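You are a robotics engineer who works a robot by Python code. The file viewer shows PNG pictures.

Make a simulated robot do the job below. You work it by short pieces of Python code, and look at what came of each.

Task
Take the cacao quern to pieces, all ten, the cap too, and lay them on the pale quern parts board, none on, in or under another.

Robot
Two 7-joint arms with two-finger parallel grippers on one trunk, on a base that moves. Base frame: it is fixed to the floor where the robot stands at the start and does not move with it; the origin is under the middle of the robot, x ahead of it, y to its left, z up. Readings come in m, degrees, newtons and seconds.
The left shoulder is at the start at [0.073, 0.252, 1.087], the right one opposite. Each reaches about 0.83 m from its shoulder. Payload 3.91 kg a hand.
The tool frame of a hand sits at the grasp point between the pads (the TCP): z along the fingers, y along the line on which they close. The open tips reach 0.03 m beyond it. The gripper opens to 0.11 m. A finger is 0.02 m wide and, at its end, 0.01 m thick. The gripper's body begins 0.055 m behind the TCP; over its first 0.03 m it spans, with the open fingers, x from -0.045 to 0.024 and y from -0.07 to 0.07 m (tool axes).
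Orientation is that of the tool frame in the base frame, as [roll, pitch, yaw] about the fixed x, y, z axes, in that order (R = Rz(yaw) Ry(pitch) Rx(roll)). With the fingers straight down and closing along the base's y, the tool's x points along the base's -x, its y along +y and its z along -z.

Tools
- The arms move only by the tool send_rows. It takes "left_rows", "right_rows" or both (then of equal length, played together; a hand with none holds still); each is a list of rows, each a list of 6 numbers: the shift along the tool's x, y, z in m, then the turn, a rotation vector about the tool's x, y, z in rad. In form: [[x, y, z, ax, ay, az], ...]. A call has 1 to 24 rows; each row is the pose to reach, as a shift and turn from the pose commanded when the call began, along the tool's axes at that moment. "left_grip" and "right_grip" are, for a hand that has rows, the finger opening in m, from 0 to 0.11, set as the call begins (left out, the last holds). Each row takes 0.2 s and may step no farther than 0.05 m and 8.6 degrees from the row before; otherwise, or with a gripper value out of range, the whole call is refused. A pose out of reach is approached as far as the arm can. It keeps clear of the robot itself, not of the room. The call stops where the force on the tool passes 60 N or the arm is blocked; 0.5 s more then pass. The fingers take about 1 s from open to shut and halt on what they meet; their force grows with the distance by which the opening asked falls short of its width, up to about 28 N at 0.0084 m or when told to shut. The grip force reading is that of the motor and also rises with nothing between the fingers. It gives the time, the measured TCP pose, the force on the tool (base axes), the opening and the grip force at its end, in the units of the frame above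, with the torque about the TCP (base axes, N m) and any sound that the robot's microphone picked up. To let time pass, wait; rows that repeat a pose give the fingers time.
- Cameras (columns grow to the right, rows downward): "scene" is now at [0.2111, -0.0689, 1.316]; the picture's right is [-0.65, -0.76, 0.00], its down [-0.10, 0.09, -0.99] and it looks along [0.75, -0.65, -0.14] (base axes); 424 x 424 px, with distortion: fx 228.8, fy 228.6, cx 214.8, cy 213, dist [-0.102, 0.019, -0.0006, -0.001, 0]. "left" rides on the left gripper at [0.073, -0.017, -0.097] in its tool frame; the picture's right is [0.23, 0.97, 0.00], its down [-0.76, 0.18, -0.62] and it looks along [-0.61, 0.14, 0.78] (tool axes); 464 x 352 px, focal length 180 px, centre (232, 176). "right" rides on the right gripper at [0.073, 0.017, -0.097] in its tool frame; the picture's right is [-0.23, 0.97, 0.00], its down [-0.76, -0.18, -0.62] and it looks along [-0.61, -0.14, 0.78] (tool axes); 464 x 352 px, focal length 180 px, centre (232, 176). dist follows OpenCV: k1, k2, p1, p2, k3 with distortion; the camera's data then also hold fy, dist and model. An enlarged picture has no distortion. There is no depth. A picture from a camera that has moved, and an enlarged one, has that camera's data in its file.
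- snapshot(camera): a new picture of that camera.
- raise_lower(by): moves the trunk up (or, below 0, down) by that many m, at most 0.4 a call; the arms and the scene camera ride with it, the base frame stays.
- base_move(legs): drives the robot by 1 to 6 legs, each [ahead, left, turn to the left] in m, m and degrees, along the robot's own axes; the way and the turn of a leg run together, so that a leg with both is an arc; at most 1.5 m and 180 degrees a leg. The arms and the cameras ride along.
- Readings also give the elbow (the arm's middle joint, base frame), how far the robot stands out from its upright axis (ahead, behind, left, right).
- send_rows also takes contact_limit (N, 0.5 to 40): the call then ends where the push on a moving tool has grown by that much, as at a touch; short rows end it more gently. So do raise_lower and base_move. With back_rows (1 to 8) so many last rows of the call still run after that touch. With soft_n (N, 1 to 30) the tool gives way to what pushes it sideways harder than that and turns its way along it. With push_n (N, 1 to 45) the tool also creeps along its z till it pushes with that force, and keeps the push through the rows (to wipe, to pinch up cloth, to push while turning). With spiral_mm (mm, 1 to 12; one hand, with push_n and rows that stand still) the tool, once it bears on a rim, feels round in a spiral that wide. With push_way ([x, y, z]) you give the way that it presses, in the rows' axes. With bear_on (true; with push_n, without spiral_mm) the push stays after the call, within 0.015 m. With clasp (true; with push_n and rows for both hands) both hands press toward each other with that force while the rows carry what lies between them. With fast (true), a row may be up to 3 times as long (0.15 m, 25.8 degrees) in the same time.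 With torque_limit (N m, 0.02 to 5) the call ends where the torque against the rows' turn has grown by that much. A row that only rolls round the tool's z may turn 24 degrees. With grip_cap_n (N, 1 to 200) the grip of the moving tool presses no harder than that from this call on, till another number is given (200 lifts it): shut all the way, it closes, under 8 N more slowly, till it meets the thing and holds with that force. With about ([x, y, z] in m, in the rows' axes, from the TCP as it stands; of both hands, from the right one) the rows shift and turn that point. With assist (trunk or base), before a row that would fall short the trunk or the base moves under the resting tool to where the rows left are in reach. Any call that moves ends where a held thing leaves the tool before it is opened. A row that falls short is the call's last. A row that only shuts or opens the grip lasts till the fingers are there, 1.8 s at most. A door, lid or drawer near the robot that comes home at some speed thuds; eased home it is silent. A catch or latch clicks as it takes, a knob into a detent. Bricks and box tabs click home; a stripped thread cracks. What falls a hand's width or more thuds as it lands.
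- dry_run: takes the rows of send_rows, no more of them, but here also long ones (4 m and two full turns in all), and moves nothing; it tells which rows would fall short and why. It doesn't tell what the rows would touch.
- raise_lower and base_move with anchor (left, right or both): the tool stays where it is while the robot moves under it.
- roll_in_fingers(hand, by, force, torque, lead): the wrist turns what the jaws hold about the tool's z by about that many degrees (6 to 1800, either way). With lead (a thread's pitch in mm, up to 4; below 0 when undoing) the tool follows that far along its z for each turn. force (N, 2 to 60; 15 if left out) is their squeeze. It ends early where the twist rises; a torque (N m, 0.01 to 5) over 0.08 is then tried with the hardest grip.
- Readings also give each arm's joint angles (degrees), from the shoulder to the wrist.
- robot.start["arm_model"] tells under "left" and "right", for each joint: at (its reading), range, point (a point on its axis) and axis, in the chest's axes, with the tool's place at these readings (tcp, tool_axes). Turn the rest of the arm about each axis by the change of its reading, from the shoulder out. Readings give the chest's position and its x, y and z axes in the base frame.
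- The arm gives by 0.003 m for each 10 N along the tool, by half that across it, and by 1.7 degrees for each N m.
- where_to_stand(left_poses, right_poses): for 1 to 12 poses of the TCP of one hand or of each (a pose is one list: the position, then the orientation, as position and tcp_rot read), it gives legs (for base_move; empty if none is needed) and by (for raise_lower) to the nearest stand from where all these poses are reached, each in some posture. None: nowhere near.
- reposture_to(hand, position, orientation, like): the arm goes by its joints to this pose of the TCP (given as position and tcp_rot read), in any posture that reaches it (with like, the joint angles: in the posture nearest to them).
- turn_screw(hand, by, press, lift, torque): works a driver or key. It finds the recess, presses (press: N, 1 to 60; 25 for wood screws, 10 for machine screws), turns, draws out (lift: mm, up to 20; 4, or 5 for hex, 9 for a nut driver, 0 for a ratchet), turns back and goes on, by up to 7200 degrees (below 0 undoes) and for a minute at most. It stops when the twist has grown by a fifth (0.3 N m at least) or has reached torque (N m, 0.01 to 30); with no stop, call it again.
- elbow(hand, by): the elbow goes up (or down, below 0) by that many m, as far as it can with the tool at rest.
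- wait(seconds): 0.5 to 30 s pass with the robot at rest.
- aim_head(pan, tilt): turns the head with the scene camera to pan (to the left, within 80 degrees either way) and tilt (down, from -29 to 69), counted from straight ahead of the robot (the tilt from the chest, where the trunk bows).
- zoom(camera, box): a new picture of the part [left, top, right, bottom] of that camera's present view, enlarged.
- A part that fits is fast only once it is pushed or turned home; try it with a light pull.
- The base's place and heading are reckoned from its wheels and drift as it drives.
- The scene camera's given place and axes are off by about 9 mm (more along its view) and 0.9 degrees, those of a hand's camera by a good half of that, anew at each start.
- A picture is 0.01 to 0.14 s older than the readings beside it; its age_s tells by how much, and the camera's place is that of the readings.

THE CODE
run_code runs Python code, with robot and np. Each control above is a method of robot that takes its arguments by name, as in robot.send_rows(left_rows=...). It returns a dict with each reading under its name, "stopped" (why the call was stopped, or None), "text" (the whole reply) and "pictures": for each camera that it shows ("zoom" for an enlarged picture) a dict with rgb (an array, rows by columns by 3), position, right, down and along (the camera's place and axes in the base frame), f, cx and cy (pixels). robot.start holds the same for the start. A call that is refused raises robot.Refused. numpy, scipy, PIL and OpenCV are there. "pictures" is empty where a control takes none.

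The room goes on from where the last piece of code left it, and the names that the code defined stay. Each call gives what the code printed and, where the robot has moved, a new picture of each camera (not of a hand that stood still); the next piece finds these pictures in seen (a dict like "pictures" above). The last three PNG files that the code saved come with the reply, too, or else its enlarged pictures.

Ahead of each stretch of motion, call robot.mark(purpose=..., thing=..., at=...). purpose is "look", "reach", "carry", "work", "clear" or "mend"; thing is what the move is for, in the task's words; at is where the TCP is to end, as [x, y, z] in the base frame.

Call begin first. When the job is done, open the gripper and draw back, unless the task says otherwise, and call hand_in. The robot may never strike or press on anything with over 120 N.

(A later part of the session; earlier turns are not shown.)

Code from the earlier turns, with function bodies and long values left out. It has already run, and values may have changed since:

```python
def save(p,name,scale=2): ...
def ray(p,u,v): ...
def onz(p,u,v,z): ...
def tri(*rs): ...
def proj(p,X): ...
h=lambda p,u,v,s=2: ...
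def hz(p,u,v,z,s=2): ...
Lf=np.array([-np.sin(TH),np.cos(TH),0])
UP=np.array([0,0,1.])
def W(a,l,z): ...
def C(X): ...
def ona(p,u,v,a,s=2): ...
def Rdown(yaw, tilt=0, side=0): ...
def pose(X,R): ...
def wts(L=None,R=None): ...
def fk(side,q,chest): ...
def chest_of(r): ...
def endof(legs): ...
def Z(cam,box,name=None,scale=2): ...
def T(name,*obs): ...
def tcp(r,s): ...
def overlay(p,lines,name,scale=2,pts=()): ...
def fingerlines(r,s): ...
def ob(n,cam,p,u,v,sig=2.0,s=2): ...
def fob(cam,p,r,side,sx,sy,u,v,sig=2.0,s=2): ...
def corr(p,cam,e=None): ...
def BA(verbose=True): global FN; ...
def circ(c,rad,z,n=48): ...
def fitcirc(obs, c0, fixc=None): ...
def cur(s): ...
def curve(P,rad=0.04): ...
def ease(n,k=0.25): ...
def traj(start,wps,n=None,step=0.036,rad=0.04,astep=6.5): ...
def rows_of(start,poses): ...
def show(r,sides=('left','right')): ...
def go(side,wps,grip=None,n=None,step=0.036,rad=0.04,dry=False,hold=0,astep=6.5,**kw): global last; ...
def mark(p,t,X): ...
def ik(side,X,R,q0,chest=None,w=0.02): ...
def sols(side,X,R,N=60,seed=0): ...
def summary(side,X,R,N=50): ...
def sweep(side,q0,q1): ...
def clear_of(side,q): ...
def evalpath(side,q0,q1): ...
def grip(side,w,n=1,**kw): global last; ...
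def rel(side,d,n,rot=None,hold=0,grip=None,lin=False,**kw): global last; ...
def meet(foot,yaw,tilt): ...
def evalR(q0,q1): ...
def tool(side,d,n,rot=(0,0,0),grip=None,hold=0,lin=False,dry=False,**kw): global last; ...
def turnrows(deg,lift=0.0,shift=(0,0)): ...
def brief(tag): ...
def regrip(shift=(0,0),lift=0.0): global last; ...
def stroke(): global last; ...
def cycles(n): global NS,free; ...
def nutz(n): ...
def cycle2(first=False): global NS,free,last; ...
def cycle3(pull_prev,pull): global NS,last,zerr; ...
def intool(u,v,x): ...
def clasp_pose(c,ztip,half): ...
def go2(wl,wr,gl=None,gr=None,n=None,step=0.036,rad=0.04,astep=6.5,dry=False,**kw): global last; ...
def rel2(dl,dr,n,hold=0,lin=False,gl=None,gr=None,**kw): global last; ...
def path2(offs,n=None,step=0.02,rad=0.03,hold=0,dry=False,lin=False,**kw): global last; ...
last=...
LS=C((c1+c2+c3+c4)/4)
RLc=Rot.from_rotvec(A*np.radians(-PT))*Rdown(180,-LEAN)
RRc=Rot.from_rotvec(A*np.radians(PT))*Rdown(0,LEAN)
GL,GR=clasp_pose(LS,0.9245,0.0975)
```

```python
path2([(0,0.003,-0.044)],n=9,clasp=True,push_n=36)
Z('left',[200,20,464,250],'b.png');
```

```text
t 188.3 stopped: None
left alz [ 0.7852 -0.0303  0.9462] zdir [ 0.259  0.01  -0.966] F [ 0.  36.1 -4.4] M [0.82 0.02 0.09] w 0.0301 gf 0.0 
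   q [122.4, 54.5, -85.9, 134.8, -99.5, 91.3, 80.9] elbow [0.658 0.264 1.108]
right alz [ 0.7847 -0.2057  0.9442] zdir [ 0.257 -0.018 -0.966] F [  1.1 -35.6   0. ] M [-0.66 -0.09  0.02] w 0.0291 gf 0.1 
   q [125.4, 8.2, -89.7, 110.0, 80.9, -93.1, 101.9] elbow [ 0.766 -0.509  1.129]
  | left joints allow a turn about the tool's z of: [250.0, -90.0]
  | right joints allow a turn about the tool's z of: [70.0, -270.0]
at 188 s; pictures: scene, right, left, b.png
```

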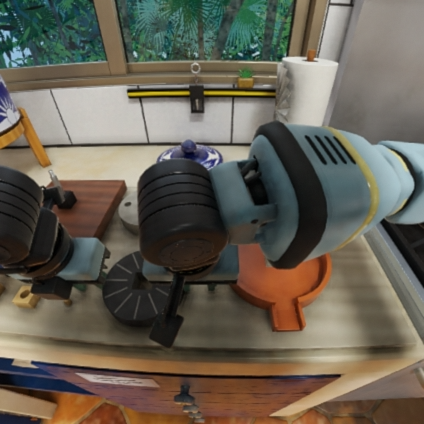

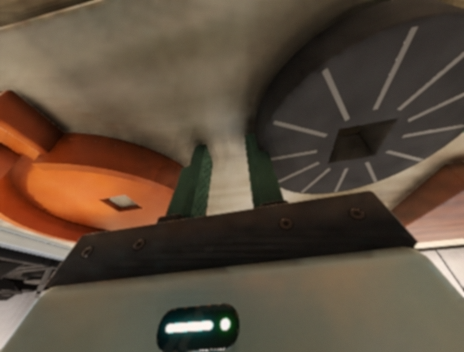

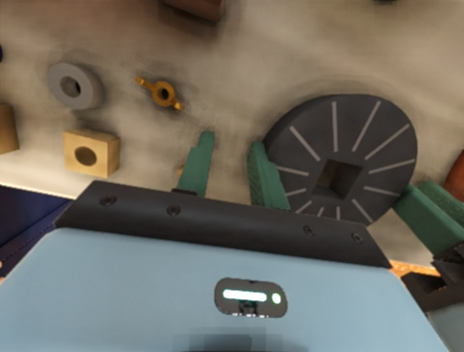

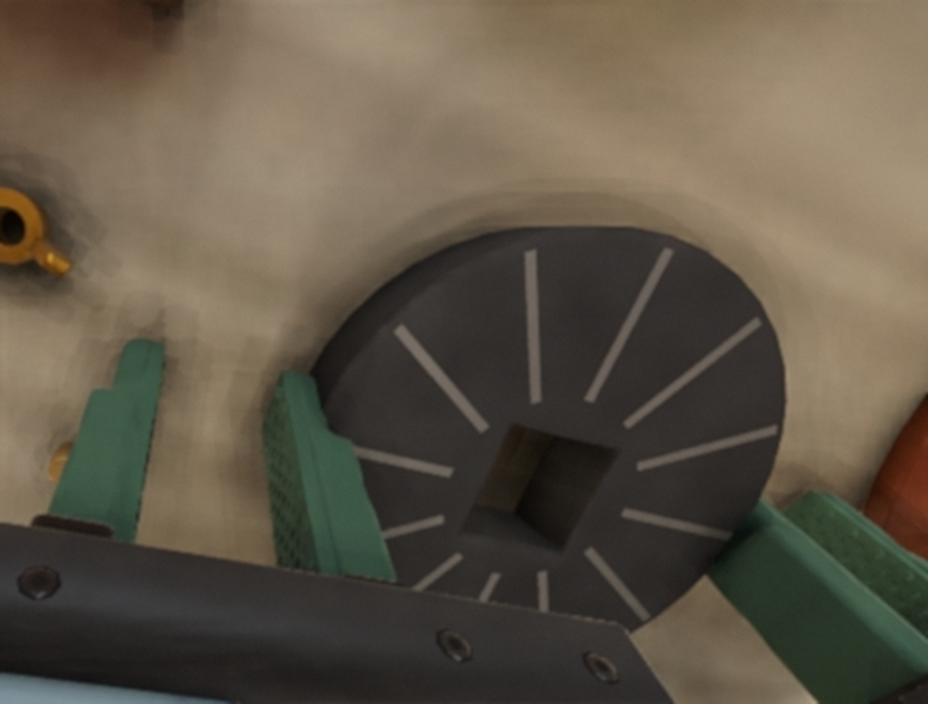

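```python
rel2((0,0,-0.002),(0,0,-0.0005),2,lin=True,clasp=True,push_n=30)
XL,RL=cur('left'); XR,RR=cur('right')
mark("clear","lower stone",XR+UP*0.14-Lf*0.06)
rel2((0,0.008,0),(0,-0.008,0),3,gl=0.016,gr=0.016)
Z('left',[100,20,464,296],'b.png');
```

```text
t 191.1 stopped: None
left alz [ 0.7841 -0.0294  0.944 ] zdir [ 0.255  0.003 -0.967] F [-0.6 32.4  0. ] M [ 0.7  -0.05  0.01] w 0.0306 gf 0.1 
   q [122.1, 54.8, -85.8, 135.0, -99.6, 91.0, 80.7] elbow [0.657 0.267 1.11 ]
right alz [ 0.7846 -0.2062  0.944 ] zdir [ 0.26  -0.011 -0.965] F [  1.  -33.   -0.8] M [-0.63 -0.05  0.  ] w 0.0299 gf 0.2 
   q [125.3, 8.4, -89.7, 110.2, 80.7, -92.9, 101.9] elbow [ 0.769 -0.51   1.128]
  | left joints allow a turn about the tool's z of: [250.0, -90.0]
  | right joints allow a turn about the tool's z of: [70.0, -270.0]
t 192.1 stopped: None
left alz [ 0.7838 -0.0317  0.9454] zdir [ 0.257 -0.034 -0.966] F [-0.3  0.1 -0.4] M [ 0.    0.06 -0.01] w 0.0159 gf 0.1 
   q [121.7, 55.8, -85.2, 135.2, -99.2, 89.2, 79.9] elbow [0.652 0.272 1.106]
right alz [ 0.7832 -0.2034  0.9458] zdir [ 0.261  0.022 -0.965] F [ 0.5 -0.1 -0.3] M [ 0.    0.   -0.02] w 0.0159 gf 0.2 
   q [125.0, 9.1, -89.1, 111.3, 80.2, -91.6, 102.1] elbow [ 0.768 -0.515  1.128]
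  | left joints allow a turn about the tool's z of: [250.0, -90.0]
  | right joints allow a turn about the tool's z of: [70.0, -270.0]
at 192 s; pictures: scene, right, left, b.png
```

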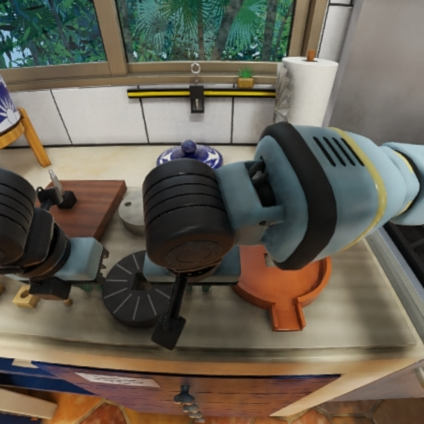

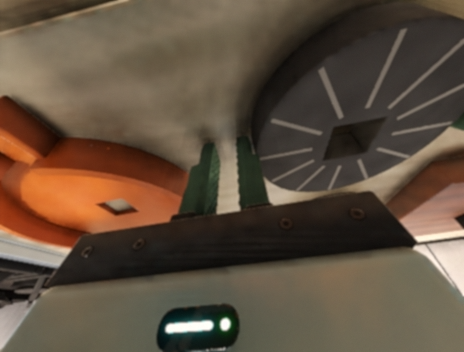

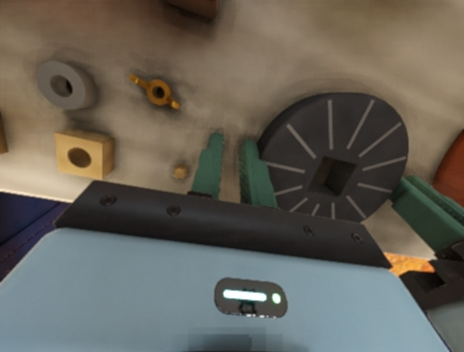

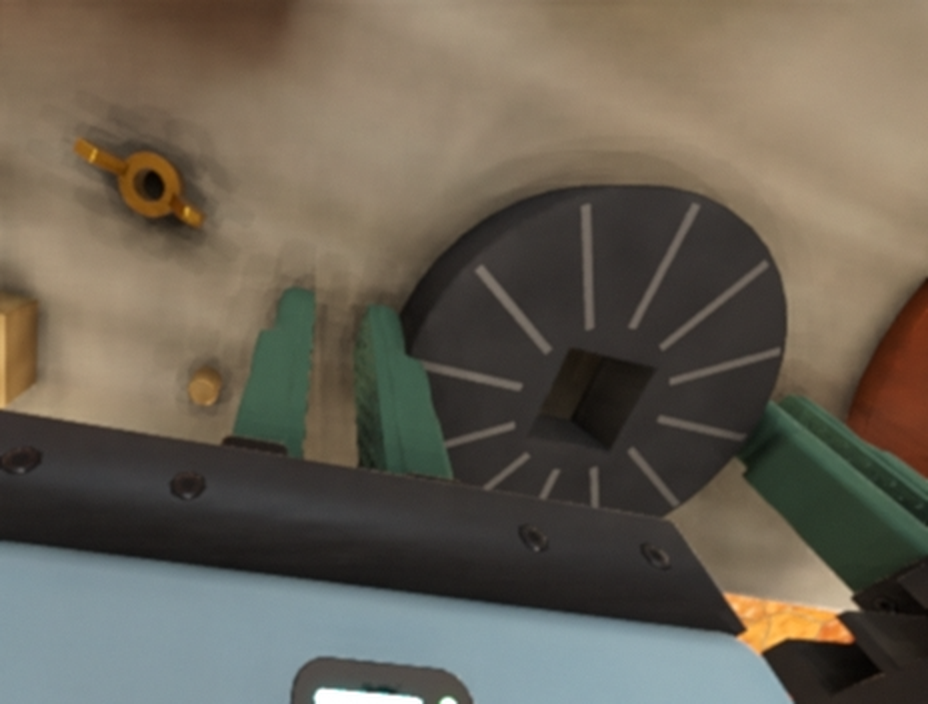

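```python
XL,RL=cur('left'); XR,RR=cur('right')
wl=[(XL+Lf*0.005+UP*0.008,RL),(XL+Lf*0.008+UP*0.07,RL),(W(0.88,0.03,1.12),Rdown(180,-15))]
wr=[(XR-Lf*0.005+UP*0.008,RR),(XR-Lf*0.008+UP*0.07,RR),(W(0.82,-0.47,1.14),Rdown(0,15))]
r=go2(wl,wr,dry=True,rad=0.03,step=0.032)
if 'every row' in r['text']:
    mark("clear","lower stone",wr[-1][0])
    go2(wl,wr,rad=0.03,step=0.032)
ss=robot.snapshot(camera='scene')['pictures']['scene']; sl=robot.snapshot(camera='left')['pictures']['left']
B=W(0.976,0.097,0.965)
u,v=proj(corr(ss,'scene'),B); Z('scene',[u-35,v-40,u+35,v+30],'a.png')
u,v=proj(corr(sl,'left'),B); print(u,v); Z('left',[max(0,u-40),max(0,v-30),max(0,u-40)+80,max(0,v-30)+61],'b.png');
```

```text
14 every row is in reach
t 195.4 stopped: None
left alz [0.8816 0.0308 1.1205] zdir [ 0.257 -0.005 -0.966] F [1.1 0.1 0.1] M [ 0.01 -0.01  0.  ] w 0.0159 gf 0.1 
   q [137.0, 51.0, -76.1, 103.4, -84.7, 104.6, 53.6] elbow [0.659 0.255 1.174]
right alz [ 0.8212 -0.4718  1.1396] zdir [ 0.255  0.008 -0.967] F [ 0.3 -1.4 -0.3] M [0.01 0.02 0.  ] w 0.0159 gf 0.0 
   q [143.7, 49.9, -77.7, 112.6, 103.4, -104.8, 64.9] elbow [ 0.647 -0.727  1.198]
  | left joints allow a turn about the tool's z of: [220.0, -120.0]
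  | right joints allow a turn about the tool's z of: [110.0, -230.0]
188.12400776861045 45.10983265791967
at 195 s; pictures: scene, right, left, a.png, b.png
```

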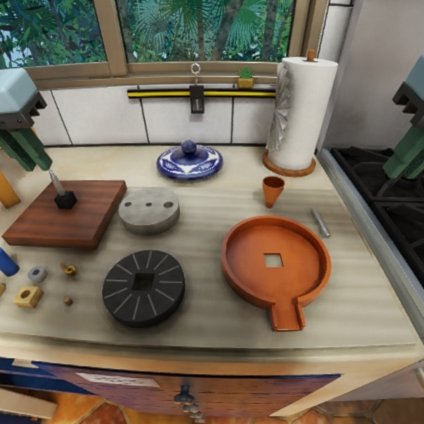

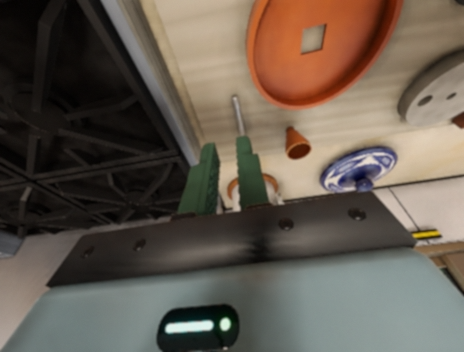

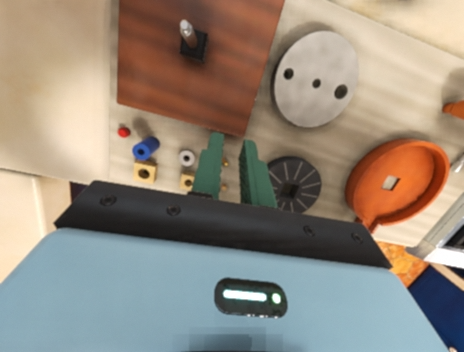

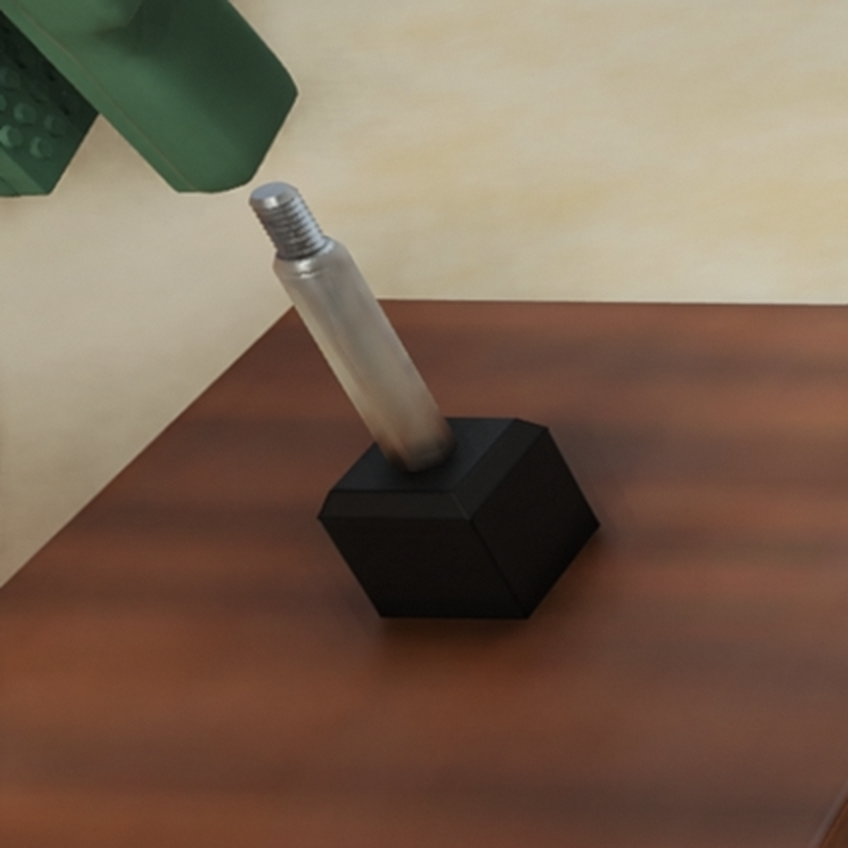

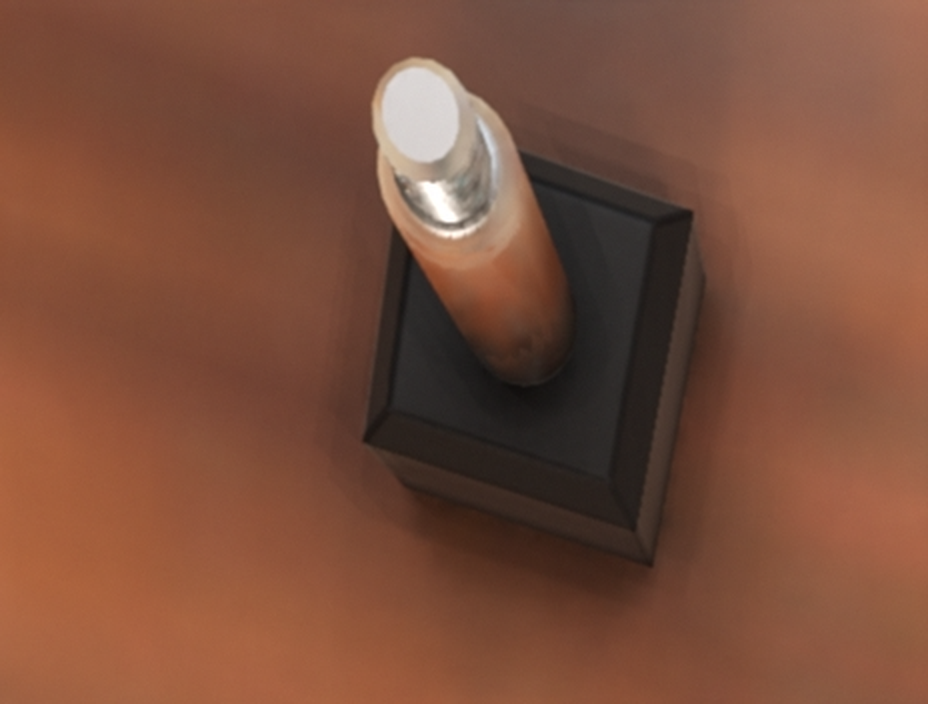

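```python
wl=[(W(0.83,0.10,1.16),Rdown(180,-18))]; wr=[(W(0.78,-0.49,1.16),Rdown(0,18))]
r=go2(wl,wr,dry=True,n=5)
if 'every row' in r['text']:
    mark("clear","quern parts",wl[0][0])
    go2(wl,wr,n=5,gl=0.10,gr=0.10)
Z('scene',[0,140,360,380],'a.png'); Z('left',[90,0,390,200],'b.png'); Z('right',[180,0,464,200],'c.png');
```

```text
5 every row is in reach
t 196.8 stopped: None
left alz [0.8285 0.101  1.1617] zdir [ 0.311 -0.001 -0.951] F [0.6 0.2 0.4] M [ 0.03  0.01 -0.01] w 0.0997 gf 0.1 
   q [141.2, 62.7, -71.0, 109.3, -81.0, 110.1, 48.6] elbow [0.605 0.293 1.171]
right alz [ 0.7802 -0.4896  1.1592] zdir [ 0.307  0.002 -0.952] F [-0.  -0.3 -0.6] M [-0.03  0.01  0.01] w 0.0999 gf 0.0 
   q [148.3, 55.3, -75.7, 119.4, 107.0, -106.6, 67.0] elbow [ 0.621 -0.747  1.206]
  | left joints allow a turn about the tool's z of: [220.0, -120.0]
  | right joints allow a turn about the tool's z of: [110.0, -240.0]
at 197 s; pictures: scene, right, left, a.png, b.png, c.png
```

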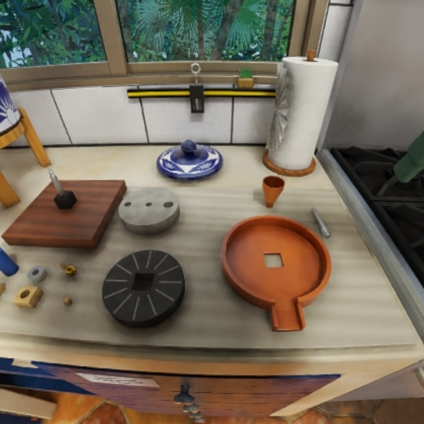

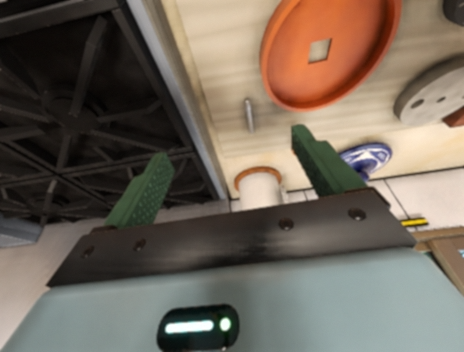

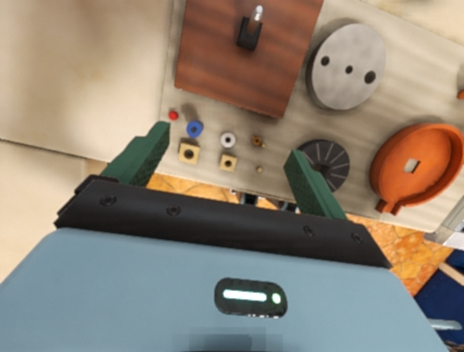

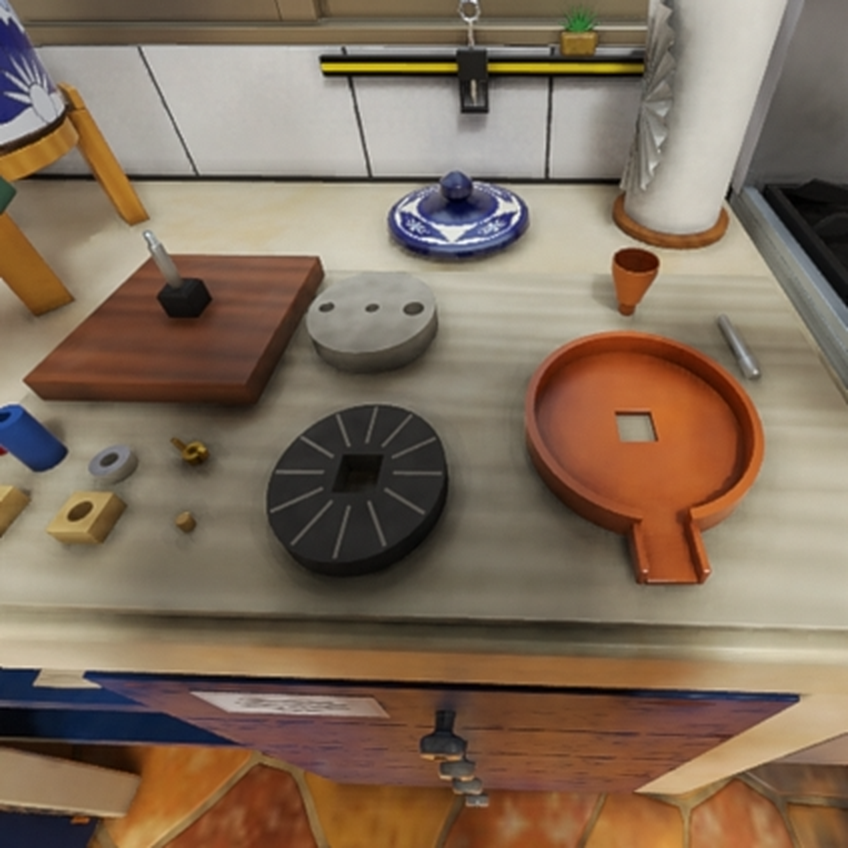

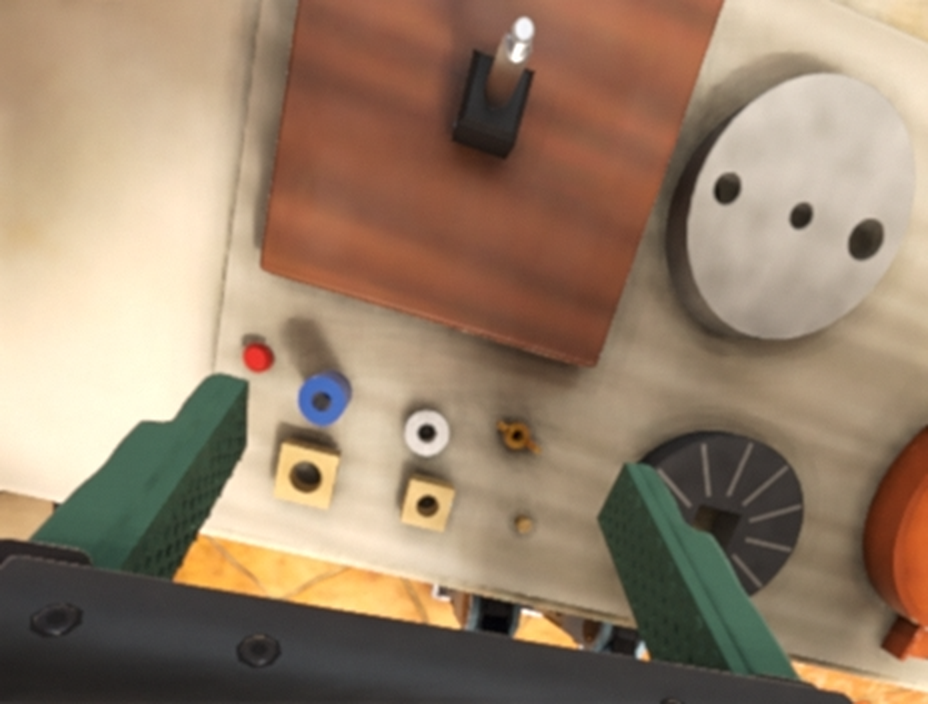

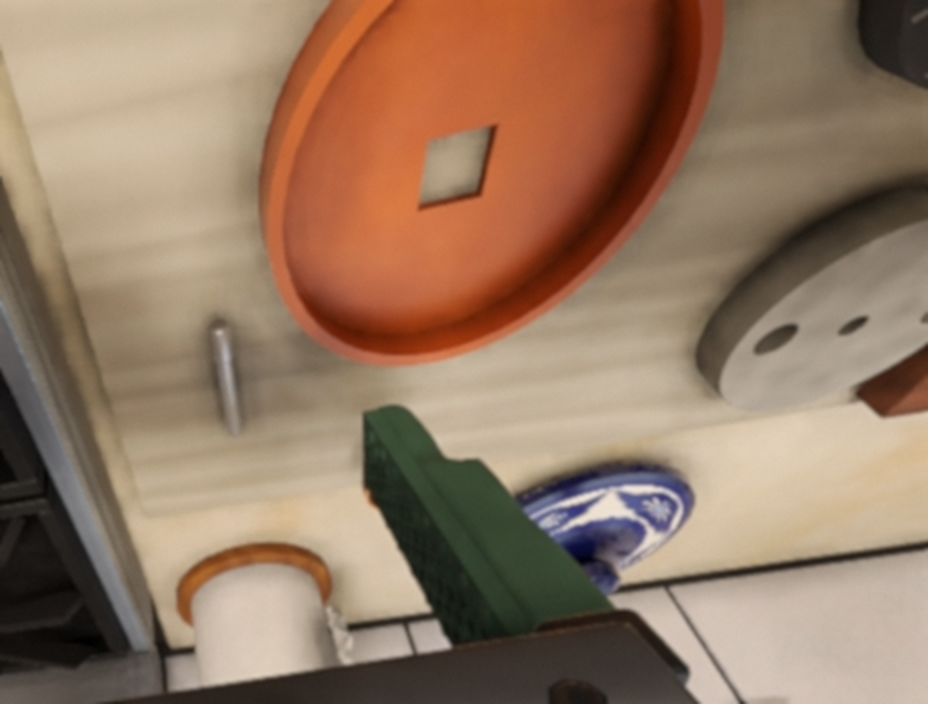

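Request:
hand_in()

```text
Handed in.
```

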